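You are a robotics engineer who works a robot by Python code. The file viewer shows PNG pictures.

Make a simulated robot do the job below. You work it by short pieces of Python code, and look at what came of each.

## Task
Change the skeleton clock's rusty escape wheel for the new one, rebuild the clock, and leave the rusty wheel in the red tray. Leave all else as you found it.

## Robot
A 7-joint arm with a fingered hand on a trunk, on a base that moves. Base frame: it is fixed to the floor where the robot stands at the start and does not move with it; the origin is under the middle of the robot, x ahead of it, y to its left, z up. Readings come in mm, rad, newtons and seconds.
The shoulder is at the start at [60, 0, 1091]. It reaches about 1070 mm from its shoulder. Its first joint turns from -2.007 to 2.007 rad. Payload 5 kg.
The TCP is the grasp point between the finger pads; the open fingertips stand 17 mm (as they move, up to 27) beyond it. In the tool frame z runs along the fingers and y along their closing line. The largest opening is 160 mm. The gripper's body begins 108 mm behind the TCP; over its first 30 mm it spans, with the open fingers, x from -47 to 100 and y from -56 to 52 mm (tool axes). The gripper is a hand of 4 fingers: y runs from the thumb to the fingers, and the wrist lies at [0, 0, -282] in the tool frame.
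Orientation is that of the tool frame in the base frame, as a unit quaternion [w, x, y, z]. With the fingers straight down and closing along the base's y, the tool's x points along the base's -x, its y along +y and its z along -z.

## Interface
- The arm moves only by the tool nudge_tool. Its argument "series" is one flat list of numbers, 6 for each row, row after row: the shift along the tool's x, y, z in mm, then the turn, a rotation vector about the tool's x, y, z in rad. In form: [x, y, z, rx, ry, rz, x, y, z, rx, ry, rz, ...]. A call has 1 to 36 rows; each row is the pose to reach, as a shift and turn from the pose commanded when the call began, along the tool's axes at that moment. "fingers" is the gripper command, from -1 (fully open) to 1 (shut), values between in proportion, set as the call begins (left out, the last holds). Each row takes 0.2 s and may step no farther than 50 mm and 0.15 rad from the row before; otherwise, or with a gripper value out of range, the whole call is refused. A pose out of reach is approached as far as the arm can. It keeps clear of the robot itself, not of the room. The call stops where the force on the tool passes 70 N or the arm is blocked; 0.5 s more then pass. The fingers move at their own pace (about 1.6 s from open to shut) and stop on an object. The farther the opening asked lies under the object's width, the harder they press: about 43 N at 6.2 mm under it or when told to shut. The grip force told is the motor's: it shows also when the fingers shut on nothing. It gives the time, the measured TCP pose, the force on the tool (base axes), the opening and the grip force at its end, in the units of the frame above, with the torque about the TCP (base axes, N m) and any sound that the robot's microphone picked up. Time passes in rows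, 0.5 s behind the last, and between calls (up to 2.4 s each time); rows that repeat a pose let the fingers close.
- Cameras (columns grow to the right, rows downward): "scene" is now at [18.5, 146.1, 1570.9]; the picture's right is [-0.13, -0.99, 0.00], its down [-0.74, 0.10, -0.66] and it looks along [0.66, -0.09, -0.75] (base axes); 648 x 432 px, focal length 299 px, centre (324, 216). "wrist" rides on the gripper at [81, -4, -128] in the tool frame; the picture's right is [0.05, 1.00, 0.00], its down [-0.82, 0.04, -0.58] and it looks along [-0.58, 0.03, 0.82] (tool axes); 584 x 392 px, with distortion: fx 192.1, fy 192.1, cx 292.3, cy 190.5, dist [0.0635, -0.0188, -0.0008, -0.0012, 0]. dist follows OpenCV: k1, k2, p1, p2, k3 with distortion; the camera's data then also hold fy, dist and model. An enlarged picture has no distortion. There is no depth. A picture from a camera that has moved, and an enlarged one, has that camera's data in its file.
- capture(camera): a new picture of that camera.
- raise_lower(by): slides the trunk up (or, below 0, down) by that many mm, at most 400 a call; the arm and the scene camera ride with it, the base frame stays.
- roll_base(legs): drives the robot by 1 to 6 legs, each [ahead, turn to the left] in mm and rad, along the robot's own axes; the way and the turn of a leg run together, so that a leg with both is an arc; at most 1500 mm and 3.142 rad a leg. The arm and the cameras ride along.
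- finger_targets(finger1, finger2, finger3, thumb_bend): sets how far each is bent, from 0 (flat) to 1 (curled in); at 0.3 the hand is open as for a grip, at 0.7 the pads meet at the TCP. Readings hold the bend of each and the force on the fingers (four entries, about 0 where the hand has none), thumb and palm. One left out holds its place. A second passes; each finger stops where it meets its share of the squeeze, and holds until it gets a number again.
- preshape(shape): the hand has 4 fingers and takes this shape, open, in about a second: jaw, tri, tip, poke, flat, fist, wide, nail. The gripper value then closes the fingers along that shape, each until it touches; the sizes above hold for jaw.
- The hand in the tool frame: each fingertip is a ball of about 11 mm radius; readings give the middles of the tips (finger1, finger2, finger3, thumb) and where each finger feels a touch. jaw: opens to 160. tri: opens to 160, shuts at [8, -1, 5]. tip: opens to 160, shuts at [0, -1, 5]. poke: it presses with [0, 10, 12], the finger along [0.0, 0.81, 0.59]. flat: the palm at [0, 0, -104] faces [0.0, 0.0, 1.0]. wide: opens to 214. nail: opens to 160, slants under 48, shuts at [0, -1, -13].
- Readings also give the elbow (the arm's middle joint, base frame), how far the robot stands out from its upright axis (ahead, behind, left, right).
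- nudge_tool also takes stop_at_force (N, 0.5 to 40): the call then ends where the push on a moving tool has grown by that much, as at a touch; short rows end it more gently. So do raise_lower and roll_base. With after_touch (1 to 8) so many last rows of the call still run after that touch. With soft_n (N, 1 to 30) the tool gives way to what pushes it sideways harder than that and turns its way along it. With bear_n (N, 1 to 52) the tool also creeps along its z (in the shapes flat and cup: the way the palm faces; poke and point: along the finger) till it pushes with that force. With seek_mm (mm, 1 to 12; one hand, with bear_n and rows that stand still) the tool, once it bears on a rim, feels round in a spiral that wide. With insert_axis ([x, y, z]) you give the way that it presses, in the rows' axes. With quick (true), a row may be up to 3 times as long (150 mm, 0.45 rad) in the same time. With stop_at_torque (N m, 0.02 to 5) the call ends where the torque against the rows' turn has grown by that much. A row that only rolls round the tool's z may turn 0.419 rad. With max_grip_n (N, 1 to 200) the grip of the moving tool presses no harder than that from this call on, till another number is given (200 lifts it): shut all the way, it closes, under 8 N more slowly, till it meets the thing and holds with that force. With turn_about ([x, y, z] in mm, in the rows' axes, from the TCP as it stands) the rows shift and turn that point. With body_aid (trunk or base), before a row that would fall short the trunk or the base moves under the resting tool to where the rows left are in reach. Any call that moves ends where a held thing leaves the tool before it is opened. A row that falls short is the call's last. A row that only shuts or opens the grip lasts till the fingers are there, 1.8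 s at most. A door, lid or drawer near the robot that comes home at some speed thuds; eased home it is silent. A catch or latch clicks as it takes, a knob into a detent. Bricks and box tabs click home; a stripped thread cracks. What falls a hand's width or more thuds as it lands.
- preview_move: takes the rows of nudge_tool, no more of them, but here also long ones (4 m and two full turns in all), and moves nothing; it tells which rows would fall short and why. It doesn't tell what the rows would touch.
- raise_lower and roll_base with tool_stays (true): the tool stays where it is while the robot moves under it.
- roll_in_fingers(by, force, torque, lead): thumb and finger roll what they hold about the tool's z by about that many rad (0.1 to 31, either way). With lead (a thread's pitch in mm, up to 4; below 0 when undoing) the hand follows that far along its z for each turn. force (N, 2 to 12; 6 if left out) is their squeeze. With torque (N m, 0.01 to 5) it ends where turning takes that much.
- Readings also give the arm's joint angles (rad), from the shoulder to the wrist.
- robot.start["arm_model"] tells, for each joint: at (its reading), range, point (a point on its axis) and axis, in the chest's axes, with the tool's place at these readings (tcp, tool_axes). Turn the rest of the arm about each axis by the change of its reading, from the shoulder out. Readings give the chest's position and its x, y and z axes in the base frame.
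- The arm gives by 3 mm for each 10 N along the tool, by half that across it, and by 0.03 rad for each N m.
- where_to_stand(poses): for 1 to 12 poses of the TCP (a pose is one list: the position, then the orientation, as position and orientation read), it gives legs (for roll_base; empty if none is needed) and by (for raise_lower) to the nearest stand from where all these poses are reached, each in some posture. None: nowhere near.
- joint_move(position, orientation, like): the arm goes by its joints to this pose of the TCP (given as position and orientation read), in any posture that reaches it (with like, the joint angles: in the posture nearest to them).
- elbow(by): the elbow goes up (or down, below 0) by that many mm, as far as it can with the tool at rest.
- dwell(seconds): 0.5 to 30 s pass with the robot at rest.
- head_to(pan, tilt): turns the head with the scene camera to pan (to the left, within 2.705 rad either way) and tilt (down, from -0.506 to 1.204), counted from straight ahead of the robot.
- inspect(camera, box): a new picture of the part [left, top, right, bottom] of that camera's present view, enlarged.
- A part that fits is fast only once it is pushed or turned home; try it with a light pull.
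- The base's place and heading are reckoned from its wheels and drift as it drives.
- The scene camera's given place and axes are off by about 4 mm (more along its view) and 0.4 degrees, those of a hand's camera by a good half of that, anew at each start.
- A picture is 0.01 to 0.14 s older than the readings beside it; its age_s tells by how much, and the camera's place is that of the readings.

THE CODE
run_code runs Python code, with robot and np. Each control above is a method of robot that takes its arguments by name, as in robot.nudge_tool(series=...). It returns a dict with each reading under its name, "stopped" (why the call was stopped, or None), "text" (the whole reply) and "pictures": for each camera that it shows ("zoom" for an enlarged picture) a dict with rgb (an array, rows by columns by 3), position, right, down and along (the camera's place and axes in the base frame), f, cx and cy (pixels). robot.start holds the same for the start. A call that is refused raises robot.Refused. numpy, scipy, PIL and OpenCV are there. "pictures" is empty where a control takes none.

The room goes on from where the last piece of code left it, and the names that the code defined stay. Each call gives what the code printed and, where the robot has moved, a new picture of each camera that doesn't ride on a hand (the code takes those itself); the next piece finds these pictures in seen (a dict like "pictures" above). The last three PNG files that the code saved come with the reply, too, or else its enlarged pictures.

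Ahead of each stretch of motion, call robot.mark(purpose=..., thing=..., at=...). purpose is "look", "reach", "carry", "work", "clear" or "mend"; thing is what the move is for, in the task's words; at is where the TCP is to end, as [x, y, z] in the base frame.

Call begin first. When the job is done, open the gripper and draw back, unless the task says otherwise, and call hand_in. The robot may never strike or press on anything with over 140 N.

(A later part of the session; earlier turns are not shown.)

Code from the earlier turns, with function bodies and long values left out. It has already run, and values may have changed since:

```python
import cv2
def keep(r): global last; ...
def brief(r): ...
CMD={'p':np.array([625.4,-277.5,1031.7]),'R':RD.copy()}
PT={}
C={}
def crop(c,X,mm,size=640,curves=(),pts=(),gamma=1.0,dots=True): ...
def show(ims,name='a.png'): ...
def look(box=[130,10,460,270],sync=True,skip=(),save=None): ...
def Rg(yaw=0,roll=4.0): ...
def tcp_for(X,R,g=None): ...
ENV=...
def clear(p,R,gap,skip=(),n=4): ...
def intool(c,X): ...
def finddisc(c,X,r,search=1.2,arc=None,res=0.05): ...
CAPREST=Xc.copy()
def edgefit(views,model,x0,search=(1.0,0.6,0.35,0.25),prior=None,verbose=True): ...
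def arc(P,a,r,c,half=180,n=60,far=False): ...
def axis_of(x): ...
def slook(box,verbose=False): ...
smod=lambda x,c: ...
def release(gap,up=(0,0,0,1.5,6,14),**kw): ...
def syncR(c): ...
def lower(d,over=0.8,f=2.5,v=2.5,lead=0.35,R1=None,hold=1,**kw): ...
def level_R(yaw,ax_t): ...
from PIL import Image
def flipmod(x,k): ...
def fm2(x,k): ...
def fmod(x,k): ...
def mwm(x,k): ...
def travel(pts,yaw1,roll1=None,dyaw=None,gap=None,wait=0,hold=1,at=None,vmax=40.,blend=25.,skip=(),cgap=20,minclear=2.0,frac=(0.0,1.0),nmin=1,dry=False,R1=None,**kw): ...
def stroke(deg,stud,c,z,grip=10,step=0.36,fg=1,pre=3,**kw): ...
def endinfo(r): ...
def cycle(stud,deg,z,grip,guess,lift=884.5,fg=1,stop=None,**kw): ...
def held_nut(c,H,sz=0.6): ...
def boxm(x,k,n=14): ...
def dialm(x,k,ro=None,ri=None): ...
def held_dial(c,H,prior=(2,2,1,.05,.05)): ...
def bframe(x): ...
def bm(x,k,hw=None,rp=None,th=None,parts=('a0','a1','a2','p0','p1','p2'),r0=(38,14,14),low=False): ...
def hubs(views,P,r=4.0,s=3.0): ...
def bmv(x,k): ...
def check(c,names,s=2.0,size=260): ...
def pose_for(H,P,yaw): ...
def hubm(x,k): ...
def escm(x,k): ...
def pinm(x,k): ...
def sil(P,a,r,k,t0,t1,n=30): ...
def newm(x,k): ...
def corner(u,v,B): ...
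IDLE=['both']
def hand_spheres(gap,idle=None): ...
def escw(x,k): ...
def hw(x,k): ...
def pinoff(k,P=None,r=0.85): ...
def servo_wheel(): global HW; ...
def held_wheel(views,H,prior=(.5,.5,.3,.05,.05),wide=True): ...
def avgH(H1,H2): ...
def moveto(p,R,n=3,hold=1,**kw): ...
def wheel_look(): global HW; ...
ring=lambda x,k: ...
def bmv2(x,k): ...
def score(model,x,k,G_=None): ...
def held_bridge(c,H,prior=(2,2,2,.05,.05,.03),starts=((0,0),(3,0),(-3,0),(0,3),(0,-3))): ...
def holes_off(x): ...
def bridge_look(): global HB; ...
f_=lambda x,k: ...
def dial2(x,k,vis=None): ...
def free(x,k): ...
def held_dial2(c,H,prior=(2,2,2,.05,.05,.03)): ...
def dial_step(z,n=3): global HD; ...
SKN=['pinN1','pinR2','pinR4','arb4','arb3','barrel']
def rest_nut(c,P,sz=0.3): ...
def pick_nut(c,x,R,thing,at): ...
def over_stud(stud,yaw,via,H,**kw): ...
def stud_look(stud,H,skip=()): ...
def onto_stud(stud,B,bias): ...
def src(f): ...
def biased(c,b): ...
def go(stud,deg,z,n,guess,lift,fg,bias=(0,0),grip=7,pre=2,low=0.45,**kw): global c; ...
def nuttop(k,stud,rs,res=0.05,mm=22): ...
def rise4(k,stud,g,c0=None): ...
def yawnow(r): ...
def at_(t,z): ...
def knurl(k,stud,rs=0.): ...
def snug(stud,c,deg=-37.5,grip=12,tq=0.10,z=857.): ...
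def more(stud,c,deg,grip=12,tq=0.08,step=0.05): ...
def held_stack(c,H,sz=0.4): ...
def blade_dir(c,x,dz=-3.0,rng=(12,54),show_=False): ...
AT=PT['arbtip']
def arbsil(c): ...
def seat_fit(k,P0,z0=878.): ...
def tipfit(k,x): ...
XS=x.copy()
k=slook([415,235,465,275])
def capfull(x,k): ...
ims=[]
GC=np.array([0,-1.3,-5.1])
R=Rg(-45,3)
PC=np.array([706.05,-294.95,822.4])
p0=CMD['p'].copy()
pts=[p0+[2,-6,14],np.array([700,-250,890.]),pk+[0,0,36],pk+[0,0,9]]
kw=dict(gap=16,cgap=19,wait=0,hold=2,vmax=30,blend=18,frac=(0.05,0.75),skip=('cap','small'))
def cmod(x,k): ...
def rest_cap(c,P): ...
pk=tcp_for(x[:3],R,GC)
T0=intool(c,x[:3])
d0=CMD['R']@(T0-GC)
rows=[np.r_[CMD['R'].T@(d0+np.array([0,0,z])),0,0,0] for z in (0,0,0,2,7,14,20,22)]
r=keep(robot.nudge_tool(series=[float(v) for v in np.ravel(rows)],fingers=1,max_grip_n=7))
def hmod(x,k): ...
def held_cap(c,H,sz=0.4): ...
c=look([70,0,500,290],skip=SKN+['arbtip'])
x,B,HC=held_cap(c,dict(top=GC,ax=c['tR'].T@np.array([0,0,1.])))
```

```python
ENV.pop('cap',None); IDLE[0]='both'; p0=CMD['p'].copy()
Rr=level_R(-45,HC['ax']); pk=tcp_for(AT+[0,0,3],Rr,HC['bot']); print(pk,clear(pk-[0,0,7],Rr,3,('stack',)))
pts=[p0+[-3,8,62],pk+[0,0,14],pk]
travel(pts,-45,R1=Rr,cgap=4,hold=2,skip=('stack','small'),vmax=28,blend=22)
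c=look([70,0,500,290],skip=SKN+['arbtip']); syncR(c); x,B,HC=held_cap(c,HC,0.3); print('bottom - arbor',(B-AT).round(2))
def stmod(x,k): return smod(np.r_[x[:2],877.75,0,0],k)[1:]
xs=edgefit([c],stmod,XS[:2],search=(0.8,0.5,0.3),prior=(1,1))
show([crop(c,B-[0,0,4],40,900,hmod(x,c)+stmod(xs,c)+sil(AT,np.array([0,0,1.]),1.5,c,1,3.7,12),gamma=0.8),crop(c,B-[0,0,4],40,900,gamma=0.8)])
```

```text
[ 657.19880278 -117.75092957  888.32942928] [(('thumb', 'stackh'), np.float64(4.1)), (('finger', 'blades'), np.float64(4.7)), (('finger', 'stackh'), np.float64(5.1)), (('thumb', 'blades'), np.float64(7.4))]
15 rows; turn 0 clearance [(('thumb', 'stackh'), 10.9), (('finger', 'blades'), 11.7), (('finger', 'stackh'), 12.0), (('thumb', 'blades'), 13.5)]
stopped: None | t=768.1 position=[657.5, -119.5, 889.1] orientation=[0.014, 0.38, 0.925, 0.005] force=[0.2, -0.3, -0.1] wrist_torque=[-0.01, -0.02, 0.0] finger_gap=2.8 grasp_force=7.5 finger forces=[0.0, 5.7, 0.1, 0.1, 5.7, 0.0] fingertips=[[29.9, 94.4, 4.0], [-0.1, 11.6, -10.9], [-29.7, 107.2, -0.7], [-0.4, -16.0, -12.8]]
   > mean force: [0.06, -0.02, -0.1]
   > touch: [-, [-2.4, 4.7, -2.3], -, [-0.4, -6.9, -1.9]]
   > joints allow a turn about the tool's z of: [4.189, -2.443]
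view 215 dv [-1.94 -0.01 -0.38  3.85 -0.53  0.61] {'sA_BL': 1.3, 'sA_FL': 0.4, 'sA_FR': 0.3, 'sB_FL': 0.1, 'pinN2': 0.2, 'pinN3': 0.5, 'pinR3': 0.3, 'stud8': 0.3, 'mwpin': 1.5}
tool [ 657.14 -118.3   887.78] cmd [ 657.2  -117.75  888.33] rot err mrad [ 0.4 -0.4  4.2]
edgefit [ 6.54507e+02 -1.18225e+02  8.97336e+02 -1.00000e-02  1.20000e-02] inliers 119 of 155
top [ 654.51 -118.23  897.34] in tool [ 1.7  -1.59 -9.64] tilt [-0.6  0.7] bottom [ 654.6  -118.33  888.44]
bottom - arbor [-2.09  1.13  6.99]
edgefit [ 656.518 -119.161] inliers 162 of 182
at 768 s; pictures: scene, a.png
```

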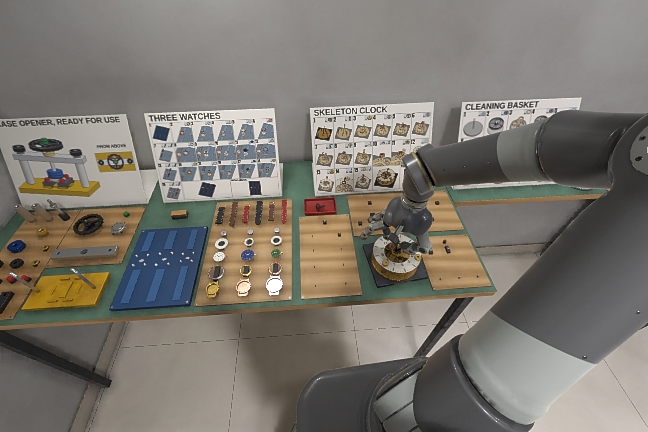

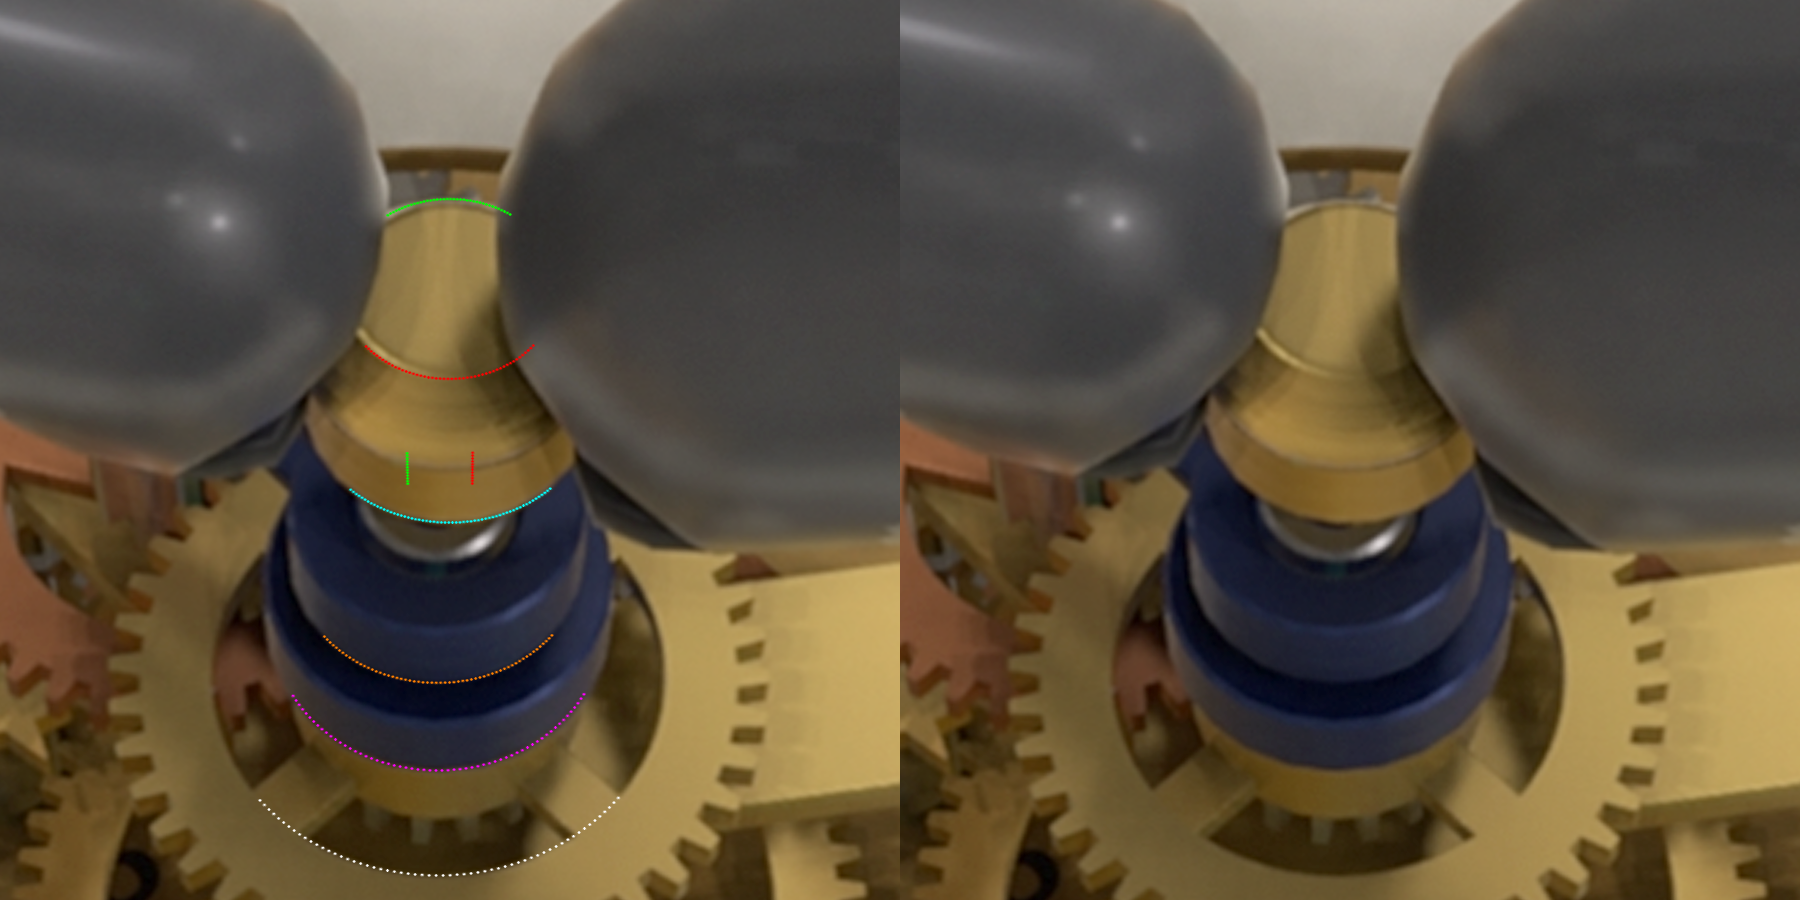

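```python
def held_cap2(k,tz=-5.0):
    def md(p,k_):
        P=k_['tp']+k_['tR']@np.array([p[0],p[1],tz]); a=axis_of(np.r_[P,p[2:4]])
        return [arc(P,a,p[4],k_,45,n=50),arc(P,a,p[5],k_,30,n=40,far=True),arc(P-a*8.4,a,6.36,k_,50,n=70),arc(P-a*p[6],a,6.5,k_,45,n=60)]
    p=edgefit([k],md,np.r_[-0.96,-1.47,0,0,4.46,4.6,4.2],search=(0.6,0.4,0.3,0.2),prior=(1,1,.06,.06,.05,.3,.3)); P=k['tp']+k['tR']@np.array([p[0],p[1],tz]); a=axis_of(np.r_[P,p[2:4]])
    B=P-a*8.9; print('bottom in tool',intool(k,B).round(2),'tilt',np.degrees(p[2:4]).round(1),'bottom',B.round(2)); return p,B,md(p,k)
k0=C[214]; p_,B0,cu0=held_cap2(k0); p,B,cu=held_cap2(c); print('bottom - arbor',(B-AT).round(2),'stack centre - map',(xs-XS[:2]).round(2))
# same pixels of both pictures
ims=[]
for k_,cu_ in ((k0,cu0),(c,cu)):
    ims.append(crop(k_,k_['tp']+k_['tR']@np.array([-1,-1.4,-1]),24,800,cu_,gamma=0.8))
show(ims)
ks=slook([372,222,422,272]); Image.fromarray(np.hstack([crop(ks,AT+[0,0,3],40,800,gamma=0.8)['im']])).save('b.png')
```

```text
edgefit [-9.810e-01 -1.442e+00 -4.000e-03 -3.200e-02  4.452e+00  4.455e+00
  4.116e+00] inliers 186 of 227
bottom in tool [-0.77 -1.66  3.89] tilt [-0.2 -1.9] bottom [ 706.37 -294.74  835.44]
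edgefit [-1.049 -1.408  0.018 -0.012  4.461  5.122  3.714] inliers 193 of 227
bottom in tool [-0.65 -1.64  3.89] tilt [ 1.  -0.7] bottom [ 656.57 -119.93  883.87]
bottom - arbor [-0.11 -0.47  2.42] stack centre - map [0.16 0.15]
at 768 s; pictures: a.png, b.png
```

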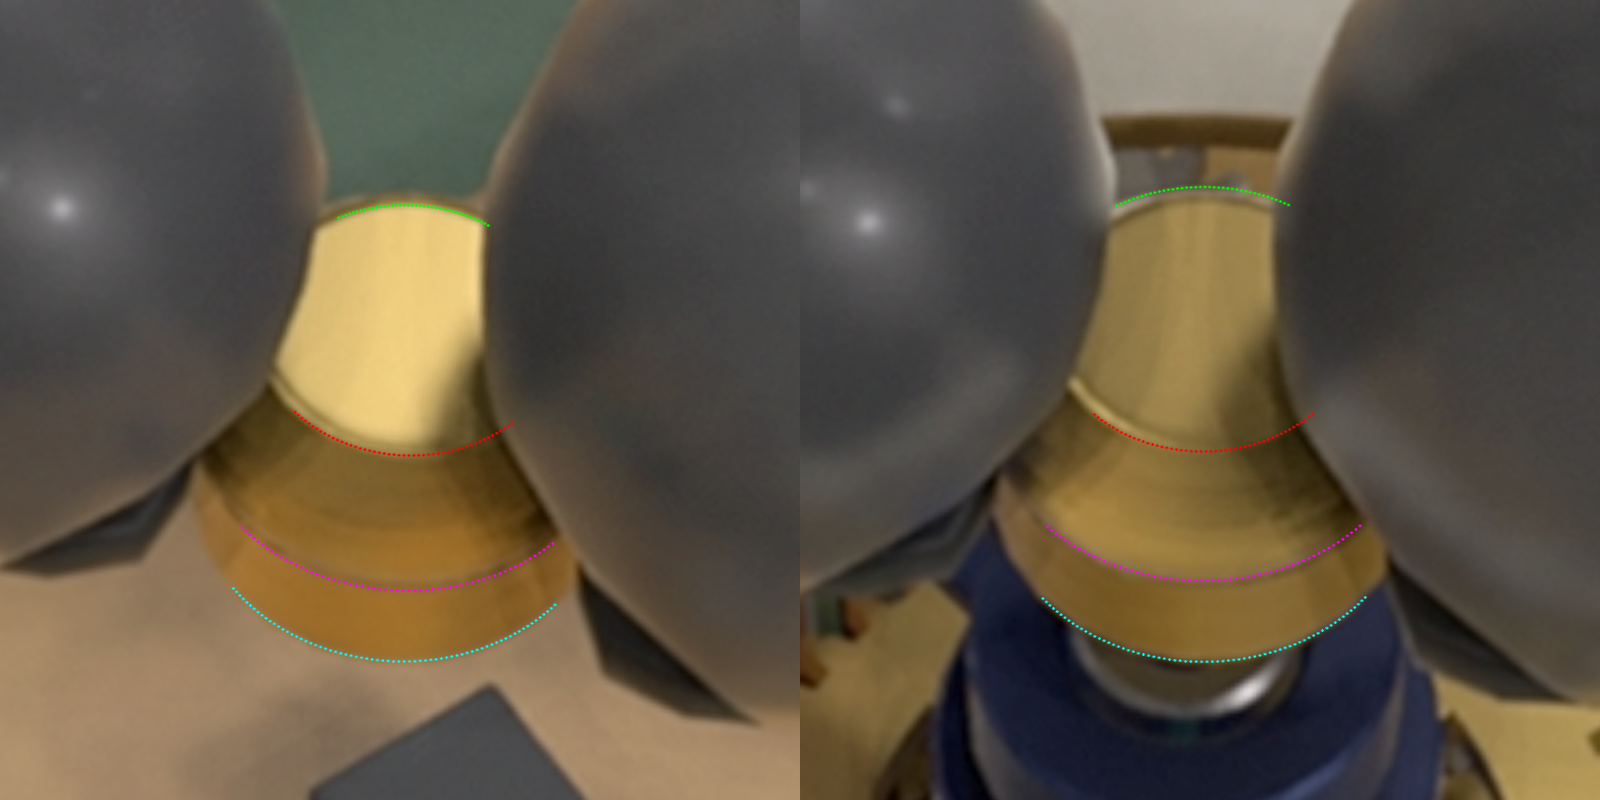

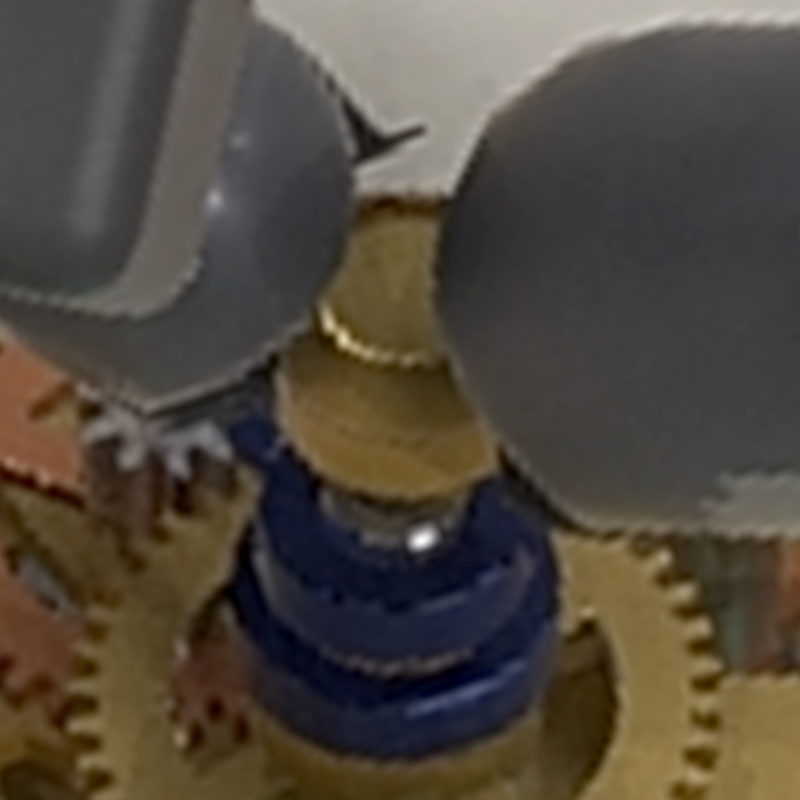

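```python
d=np.r_[(AT-B)[:2]+[0.05,0.05],877.7-B[2]]; print(d)
r=lower(d,over=0.8,f=3.0,v=1.2,lead=0.15,hold=1)
c=look([70,0,500,290],skip=SKN+['arbtip']); syncR(c); p,B,cu=held_cap2(c); print('bottom - arbor',(B-AT).round(2),'above seat',round(B[2]-877.7,2))
xs=edgefit([c],stmod,XS[:2],search=(0.8,0.5,0.3),prior=(1,1))
show([crop(c,B-[0,0,2],36,800,cu+stmod(xs,c),gamma=0.8),crop(c,B-[0,0,2],36,800,gamma=0.8)])
```

```text
[ 0.16090458  0.52433771 -6.17141974]
stopped: stopped in row 9: the force on the tool changed by as much as was asked; the commanded pose now lies on the row's line, as far along as the tool got | t=770.4 position=[656.6, -118.1, 884.8] orientation=[0.015, 0.379, 0.925, 0.005] force=[1.3, 1.0, 0.6] wrist_torque=[-0.01, 0.03, 0.02] finger_gap=2.8 grasp_force=7.2 finger forces=[0.0, 6.3, 0.1, 0.0, 6.4, 0.0] fingertips=[[29.9, 94.4, 4.0], [-0.1, 11.6, -10.9], [-29.7, 107.2, -0.7], [-0.4, -16.0, -12.8]]
   > touch: [-, [-1.2, 3.5, -1.9], -, [-1.1, -7.2, -1.7]]
   > joints allow a turn about the tool's z of: [4.189, -2.443]
   > stopped in row 9: the force on the tool changed by as much as was asked; the commanded pose now lies on the row's line, as far along as the tool got
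view 217 dv [-0.9   0.2  -0.19  1.86  0.49  1.04] {'sA_FL': 0.3, 'sA_FR': 0.2, 'sB_FL': 1.1, 'pinN2': 0.2, 'pinN3': 0.4, 'pinR3': 0.5, 'stud8': 0.8, 'mwpin': 0.7}
tool [ 656.88 -117.35  882.88] cmd [ 657.3  -117.78  880.81] rot err mrad [-1.6 -2.   0.8]
edgefit [-1.125 -1.479  0.029 -0.023  4.432  4.947  3.657] inliers 197 of 227
bottom in tool [-0.57 -1.71  3.88] tilt [ 1.7 -1.3] bottom [ 656.21 -118.97  878.98]
bottom - arbor [-0.47  0.49 -2.47] above seat 1.28
edgefit [ 656.41  -119.106] inliers 159 of 182
at 770 s; pictures: scene, a.png
```

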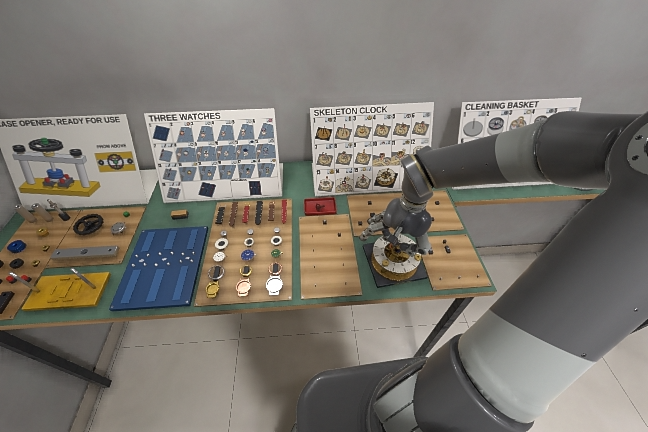

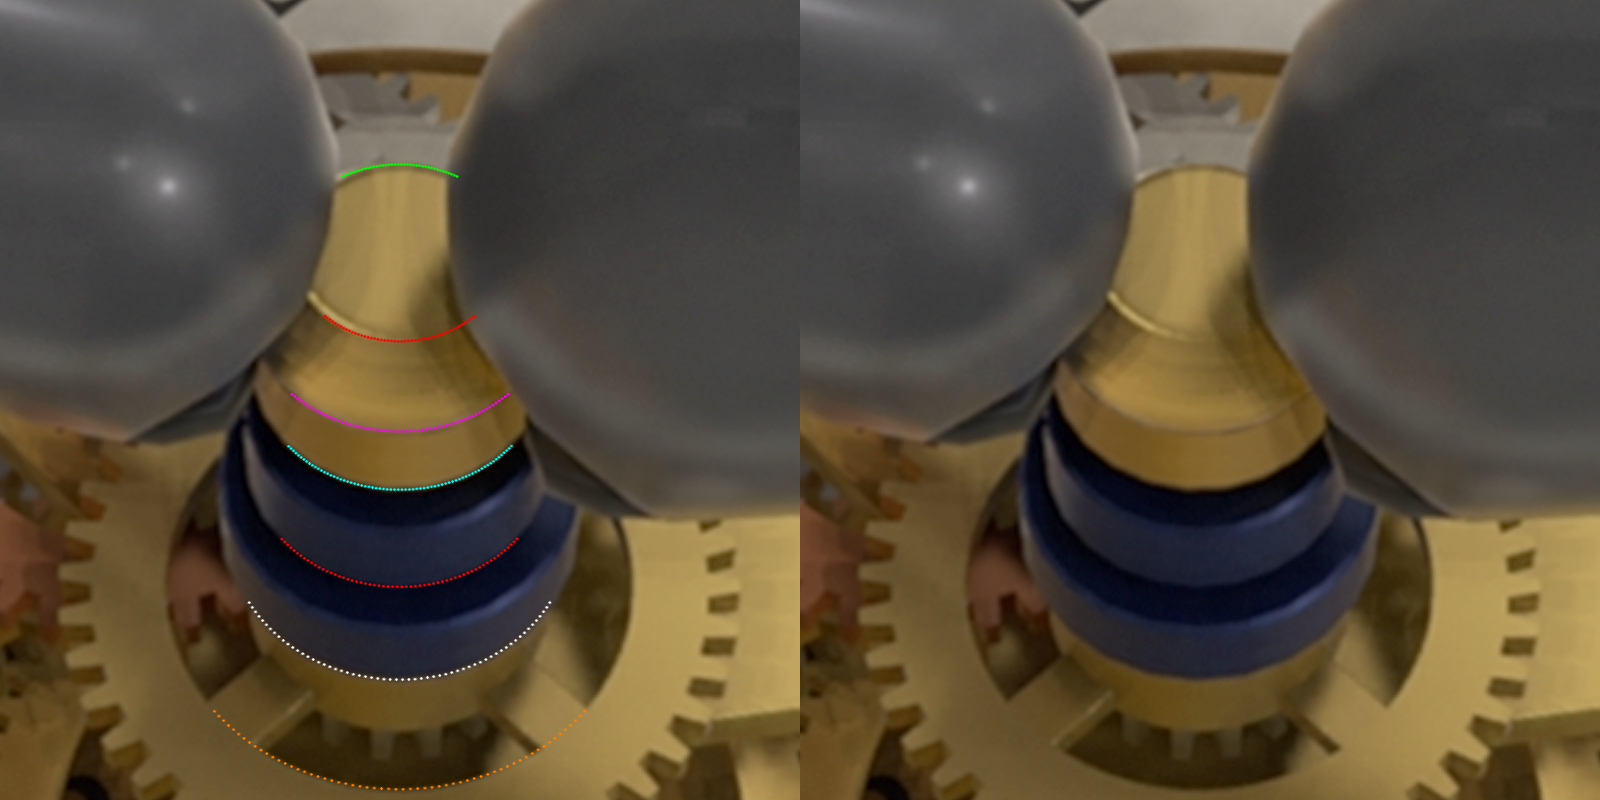

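```python
robot.mark(purpose='work',thing='cap',at=[656.9,-117.4,881.6])
r=keep(robot.nudge_tool(series=[0.]*6*7,fingers=1,max_grip_n=18,bear_n=12)); brief(r)
c=look([70,0,500,290],skip=SKN+['arbtip']); syncR(c); p,B,cu=held_cap2(c); print('bottom - arbor',(B-AT).round(2),'above seat',round(B[2]-877.7,2))
xs=edgefit([c],stmod,XS[:2],search=(0.8,0.5,0.3),prior=(1,1))
show([crop(c,B-[0,0,2],36,800,cu+stmod(xs,c),gamma=0.8),crop(c,B-[0,0,2],36,800,gamma=0.8)])
```

```text
stopped: None | t=771.9 position=[657.3, -118.4, 883.2] orientation=[0.017, 0.38, 0.925, 0.005] force=[-1.8, -0.4, 11.4] wrist_torque=[0.01, 0.06, -0.04] finger_gap=3.2 grasp_force=18.1 finger forces=[0.0, 18.7, 0.1, 0.1, 19.7, 0.0] fingertips=[[30.4, 95.1, 4.6], [-0.3, 12.7, -12.6], [-29.9, 105.6, -0.4], [-0.7, -16.0, -14.3]]
   > mean force: [-0.91, -0.58, 9.19]
   > touch: [-, [-1.0, 4.8, -2.5], -, [-1.6, -6.7, -2.1]]
   > joints allow a turn about the tool's z of: [6.283, -2.443]
   > heard: snap
view 218 dv [-0.2  -0.13  0.61  1.56  0.09 -0.03] {'sA_FL': 0.3, 'sA_FR': 0.2, 'sB_FL': 0.9, 'pinN2': 0.2, 'pinR3': 0.4, 'stud8': 0.6, 'mwpin': 0.9}
tool [ 657.13 -117.77  881.04] cmd [ 656.88 -117.35  882.88] rot err mrad [-1.9 -1.   0.7]
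edgefit [-1.544 -1.296  0.051 -0.026  4.415  4.651  3.707] inliers 192 of 227
bottom in tool [-0.81 -1.64  3.86] tilt [ 2.9 -1.5] bottom [ 656.69 -119.52  877.17]
bottom - arbor [ 0.01 -0.06 -4.28] above seat -0.53
edgefit [ 656.467 -119.157] inliers 159 of 182
at 772 s; pictures: scene, a.png
```

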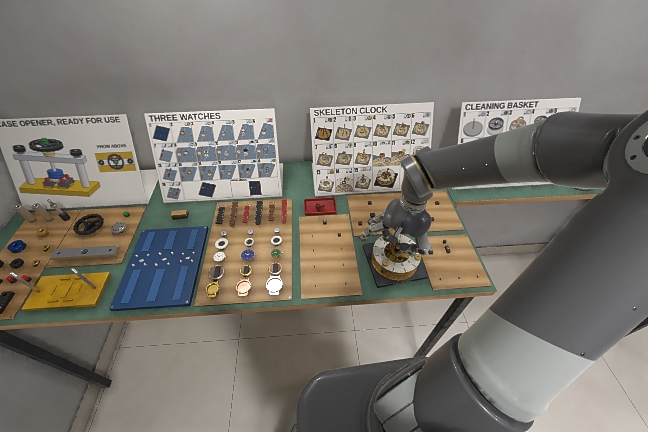

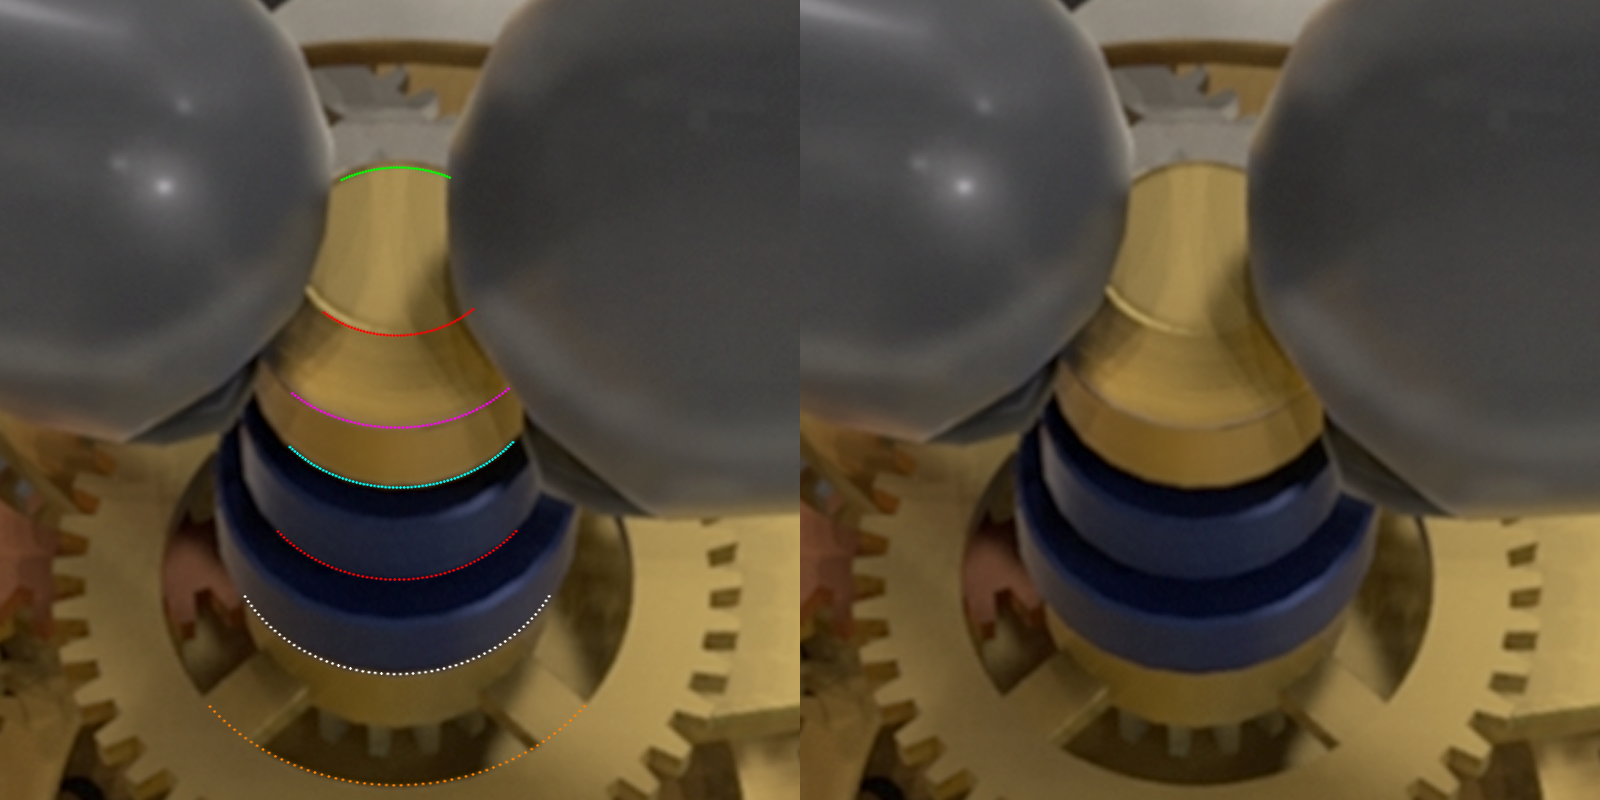

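```python
zs=[1.2,2.4,3.1,3.5,3.8,3.9,3.9,3.9,3.9]
r=keep(robot.nudge_tool(series=[float(v) for v in np.ravel([np.r_[CMD['R'].T@np.array([0,0,z]),0,0,0] for z in zs])],fingers=1,max_grip_n=8)); brief(r)
c=look([70,0,500,290],skip=SKN+['arbtip']); syncR(c); p,B,cu=held_cap2(c); print('bottom - arbor',(B-AT).round(2),'above seat',round(B[2]-877.7,2))
show([crop(c,B-[0,0,2],36,800,gamma=0.8)])
```

```text
stopped: None | t=773.8 position=[657.4, -118.3, 883.6] orientation=[0.016, 0.38, 0.925, 0.005] force=[-0.3, 0.5, 4.1] wrist_torque=[-0.01, 0.03, 0.05] finger_gap=3.0 grasp_force=7.7 finger forces=[0.1, 8.2, 0.1, 0.0, 8.3, 0.0] fingertips=[[30.4, 95.1, 4.6], [-0.5, 12.4, -10.9], [-30.0, 101.3, 2.9], [-0.7, -16.0, -14.3]]
   > mean force: [-0.18, -0.18, 3.54]
   > touch: [-, [-0.1, 4.2, -1.7], -, [-1.4, -7.4, -1.6]]
   > joints allow a turn about the tool's z of: [6.283, -2.443]
view 219 dv [-0.23 -0.15  0.61  1.59  0.12  0.01] {'sA_FL': 0.4, 'sA_FR': 0.4, 'sB_FL': 0.8, 'pinN2': 0.2, 'pinN3': 0.4, 'pinR3': 0.4, 'stud8': 0.5, 'mwpin': 1.0}
tool [ 657.19 -117.7   881.41] cmd [ 657.13 -117.77  881.04] rot err mrad [ 1.5  0.8 -0.1]
edgefit [-1.341 -1.436  0.049 -0.033  4.457  5.009  3.738] inliers 191 of 227
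bottom in tool [-0.6  -1.73  3.86] tilt [ 2.8 -1.9] bottom [ 656.54 -119.36  877.52]
bottom - arbor [-0.14  0.1  -3.93] above seat -0.18
at 774 s; pictures: scene, a.png
```

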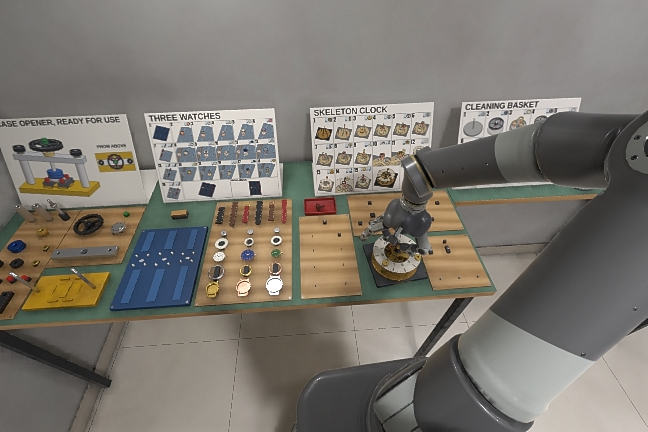

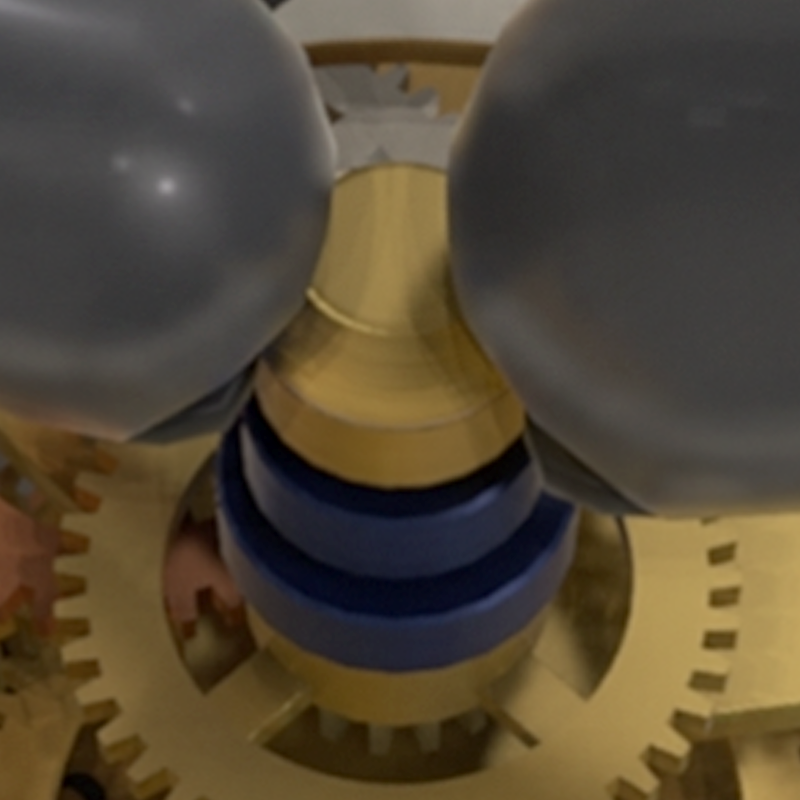

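```python
zs=[0.9,1.7,2.3,2.7,2.7,2.7,2.7]
r=keep(robot.nudge_tool(series=[float(v) for v in np.ravel([np.r_[CMD['R'].T@np.array([0,0,z]),0,0,0] for z in zs])])); brief(r)
c=look([70,0,500,290],skip=SKN+['arbtip']); syncR(c); p,B,cu=held_cap2(c); print('bottom - arbor',(B-AT).round(2),'above seat',round(B[2]-877.7,2))
show([crop(c,B-[0,0,2],36,800,gamma=0.8)])
```

```text
stopped: None | t=775.3 position=[656.7, -119.3, 884.3] orientation=[0.015, 0.38, 0.925, 0.005] force=[0.2, -0.3, -4.4] wrist_torque=[0.01, -0.01, 0.03] finger_gap=1.7 grasp_force=7.7 finger forces=[0.0, 5.6, 0.1, 0.1, 6.0, 0.0] fingertips=[[30.4, 95.1, 4.6], [-0.5, 12.4, -10.9], [-30.0, 101.3, 2.9], [0.0, -16.2, -12.9]]
   > mean force: [-0.15, -0.43, -4.64]
   > touch: [-, [-1.1, 5.5, -1.8], -, [-1.4, -7.6, -0.8]]
   > joints allow a turn about the tool's z of: [4.189, -2.443]
view 220 dv [ 0.15  0.66  0.59  3.61 -1.14 -1.9 ] {'sA_BL': 1.2, 'sA_FL': 0.5, 'sA_FR': 0.4, 'sB_FL': 0.2, 'pinN2': 0.1, 'pinN3': 0.5, 'pinR3': 0.3, 'stud8': 0.2, 'mwpin': 1.8}
tool [ 657.22 -117.78  882.22] cmd [ 657.19 -117.7   881.41] rot err mrad [ 1.8  2.7 -0.4]
edgefit [-0.813 -1.426  0.04  -0.029  4.447  4.899  3.643] inliers 187 of 227
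bottom in tool [-0.18 -1.68  3.87] tilt [ 2.3 -1.7] bottom [ 656.28 -119.11  878.32]
bottom - arbor [-0.4   0.35 -3.13] above seat 0.62
at 775 s; pictures: scene, a.png
```

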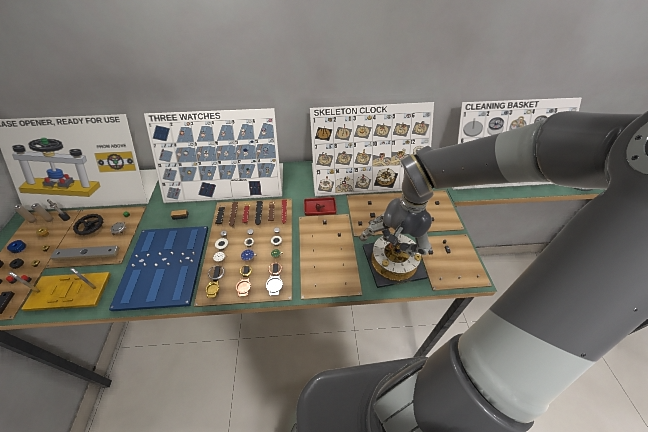

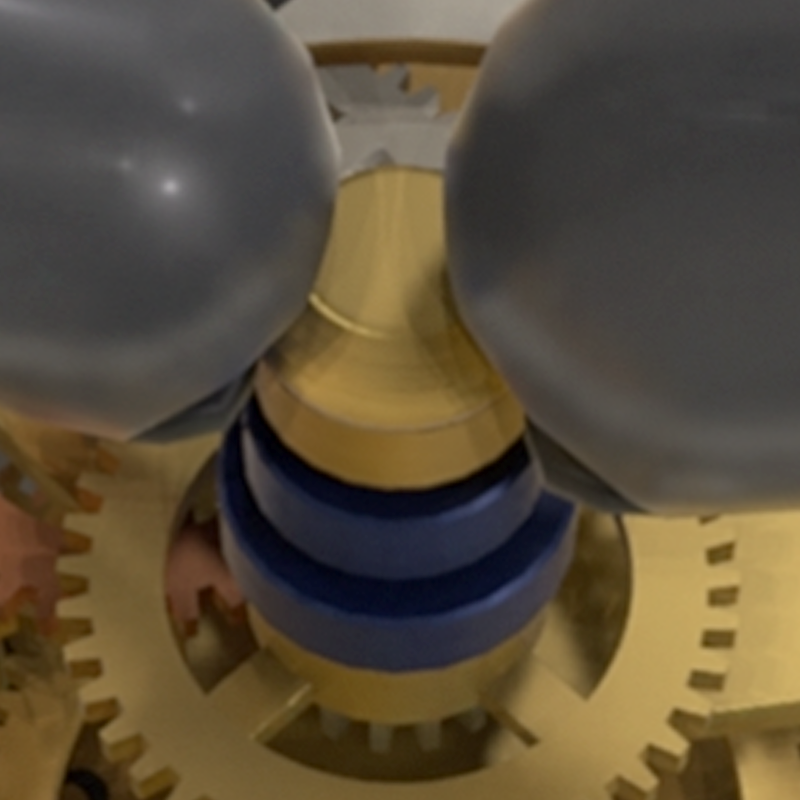

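```python
robot.mark(purpose='clear',thing='cap',at=[657.,-118.,925.])
release(19,up=(-1.2,-1.2,0,4,13,28,42))
c=look([70,0,500,290],skip=SKN+['arbtip']); syncR(c)
def both(x,k):
    return capfull(np.r_[x[:2],x[2],4.47,8.35,6.4,6.52],k)+smod(np.r_[x[3:5],877.75,0,0],k)[1:]
xa=edgefit([c],both,np.r_[AT[:2],886.65,XS[:2]],search=(0.8,0.5,0.3,0.2),prior=(0.1,0.1,2,1,1))
xb=edgefit([C[1]],both,np.r_[PT['cap'],PT['cap'][:2]],search=(0.8,0.5,0.3,0.2),prior=(0.1,0.1,2,1,1))
print(blade_dir(c,np.r_[XS[:2],877.75,0,0])[0])
show([crop(c,np.r_[AT[:2],876],40,800,both(xa,c),gamma=0.8),crop(C[1],np.r_[PT['cap'][:2],876],40,800,both(xb,C[1]),gamma=0.8)])
Image.fromarray(crop(c,np.r_[AT[:2],856],190,1200,gamma=0.8)['im']).save('b.png')
```

```text
stopped: None | t=777.2 position=[656.2, -117.9, 927.9] orientation=[0.016, 0.38, 0.925, 0.005] force=[0.7, 0.3, 0.7] wrist_torque=[-0.01, 0.01, 0.01] finger_gap=19.9 grasp_force=0.1 finger forces=[0.1, 0.1, 0.0, 0.0, 0.1, 0.0] fingertips=[[29.7, 124.0, -14.3], [-0.7, 20.1, -12.5], [-30.3, 125.3, -14.9], [0.9, -22.9, -14.3]]
   > joints allow a turn about the tool's z of: [4.189, -2.269]
view 221 dv [ 0.4  -0.11 -0.1   1.25 -1.49  1.28] {'sA_FL': 0.4, 'sA_FR': 0.1, 'sB_FL': 0.1, 'sC_BR': 0.4, 'pinN2': 0.2, 'pinN3': 0.4, 'pinR3': 0.1, 'stud4': 1.1, 'stud8': 0.2, 'mwpin': 1.1}
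tool [ 656.43 -117.8   926.13] cmd [ 657.22 -117.78  924.22] rot err mrad [-1.1 -2.1  0. ]
edgefit [ 655.179 -118.234  890.948  656.516 -119.171] inliers 296 of 345
edgefit [ 647.284 -119.62   886.864  647.52  -119.573] inliers 316 of 345
{10: (7.97, 4.5), 15: (7.59, 5.1), 20: (8.53, 6.6), 25: (5.85, 4.4), 30: (4.03, 3.9), 35: (5.03, 3.0)}
at 777 s; pictures: scene, a.png, b.png
```

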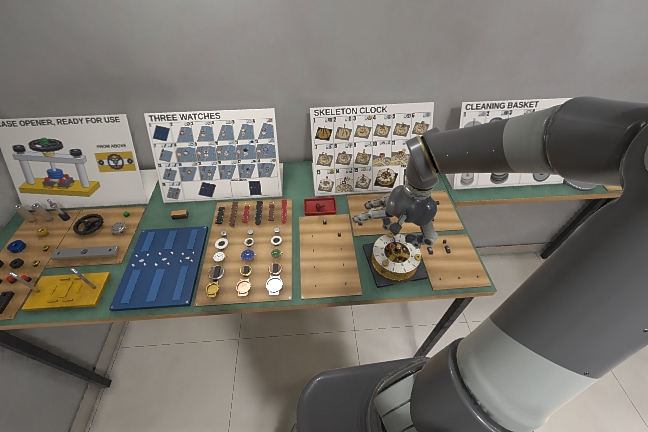

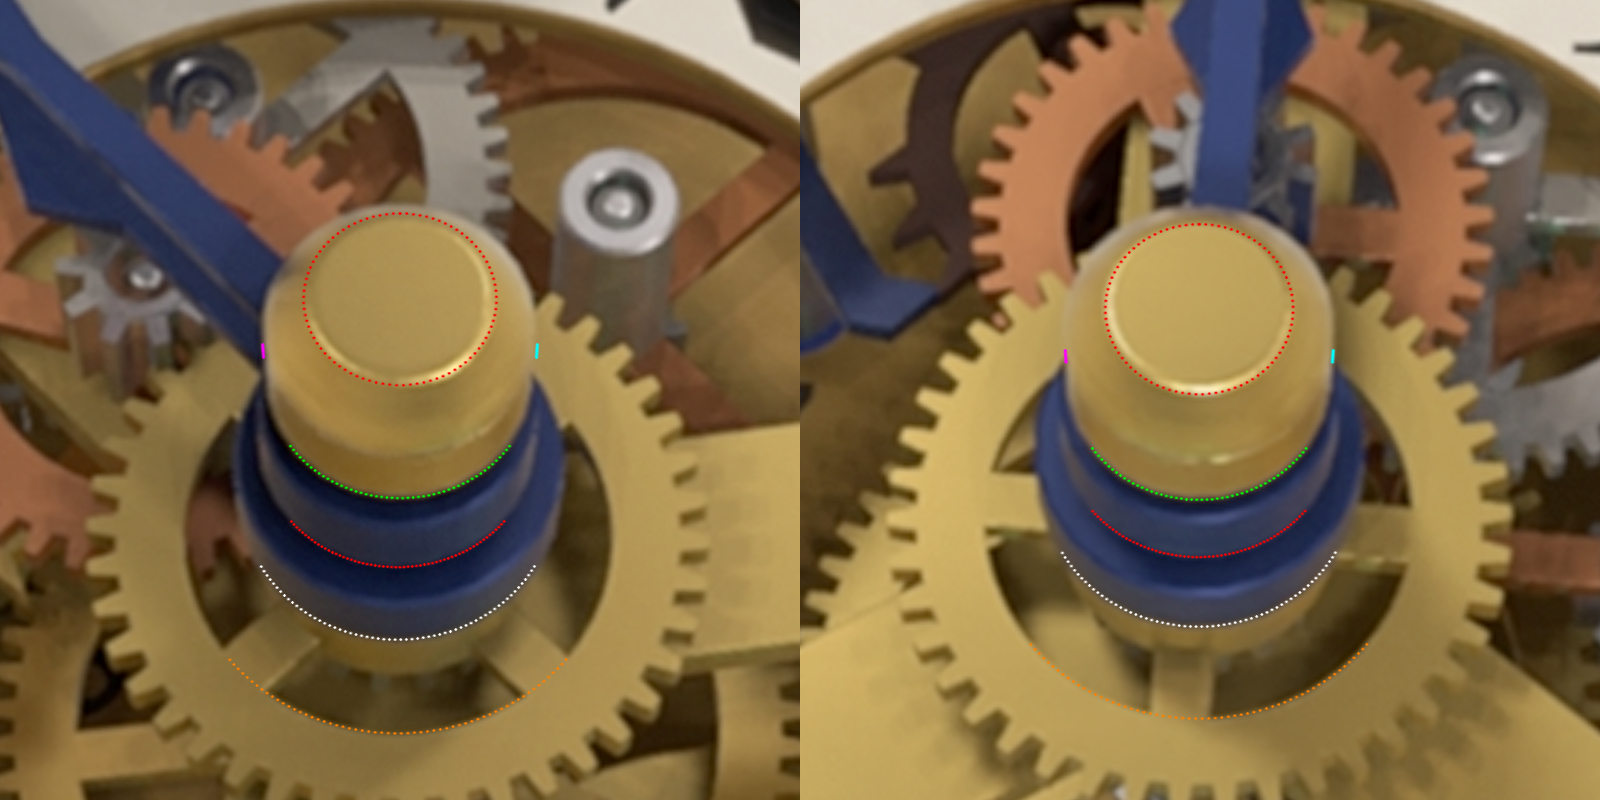

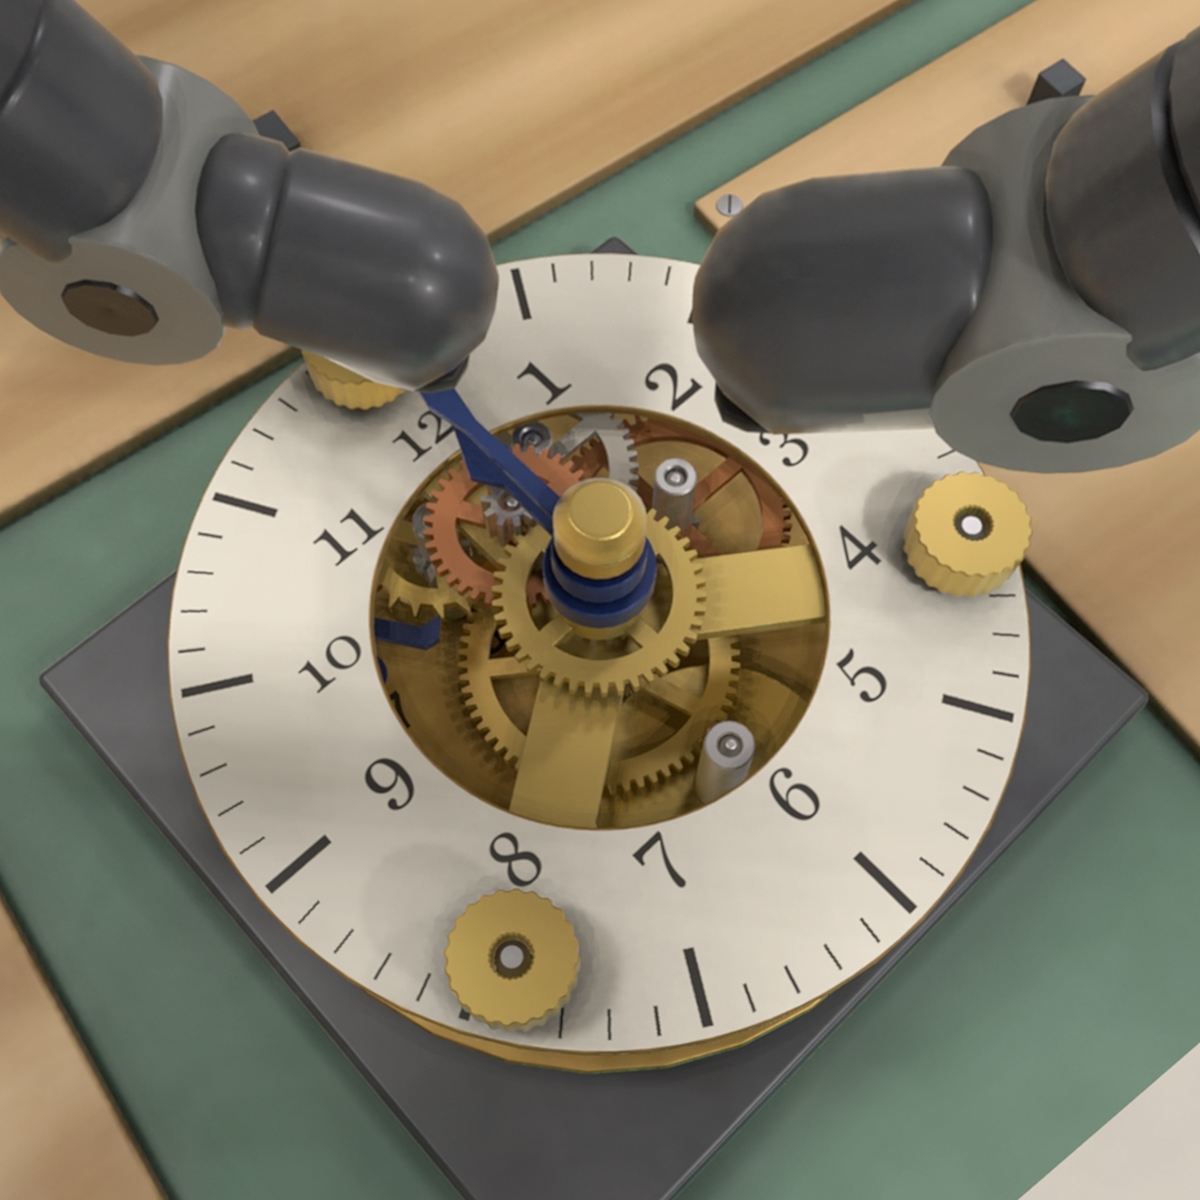

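```python
p1=np.array([560.,-190.,1030.])
robot.mark(purpose='clear',thing='skeleton clock',at=p1.tolist())
p0=CMD['p'].copy(); n=9; t=np.arange(1,n+1)/n; s=3*t*t-2*t**3; sz=1-(1-s)**2
P=np.c_[(p1-p0)[0]*s**1.5,(p1-p0)[1]*s**1.5,(p1-p0)[2]*(0.5*s+0.5*sz)]
r=keep(robot.nudge_tool(series=[float(v) for v in np.ravel(np.c_[P@CMD['R'],np.zeros((n,3))])],fingers=-1)); CMD['p']=p1; brief(r)
ks=slook([355,222,440,292]); kt=slook([295,188,345,225])
show([crop(ks,np.r_[AT[:2],850],220,1000,gamma=0.85),crop(kt,[907,73,805],130,1000,gamma=0.85)['im'][:,100:900]])
kb=slook([280,185,500,305]); Image.fromarray(cv2.resize(kb['rgb'],None,fx=1500/kb['rgb'].shape[1],fy=1500/kb['rgb'].shape[1],interpolation=cv2.INTER_AREA)).save('b.png')
```

```text
stopped: None | t=779.6 position=[559.1, -190.4, 1029.1] orientation=[0.015, 0.38, 0.925, 0.007] force=[-0.4, 0.1, 0.0] wrist_torque=[-0.01, 0.02, -0.01] finger_gap=158.9 grasp_force=0.1 finger forces=[0.0, 0.0, 0.1, 0.1, 0.1, 0.1] fingertips=[[30.7, 124.4, -14.8], [0.4, 89.8, 6.0], [-30.3, 125.3, -14.9], [-1.1, -93.1, 3.6]]
   > joints allow a turn about the tool's z of: [3.84, -1.92]
at 780 s; pictures: scene, a.png, b.png
```

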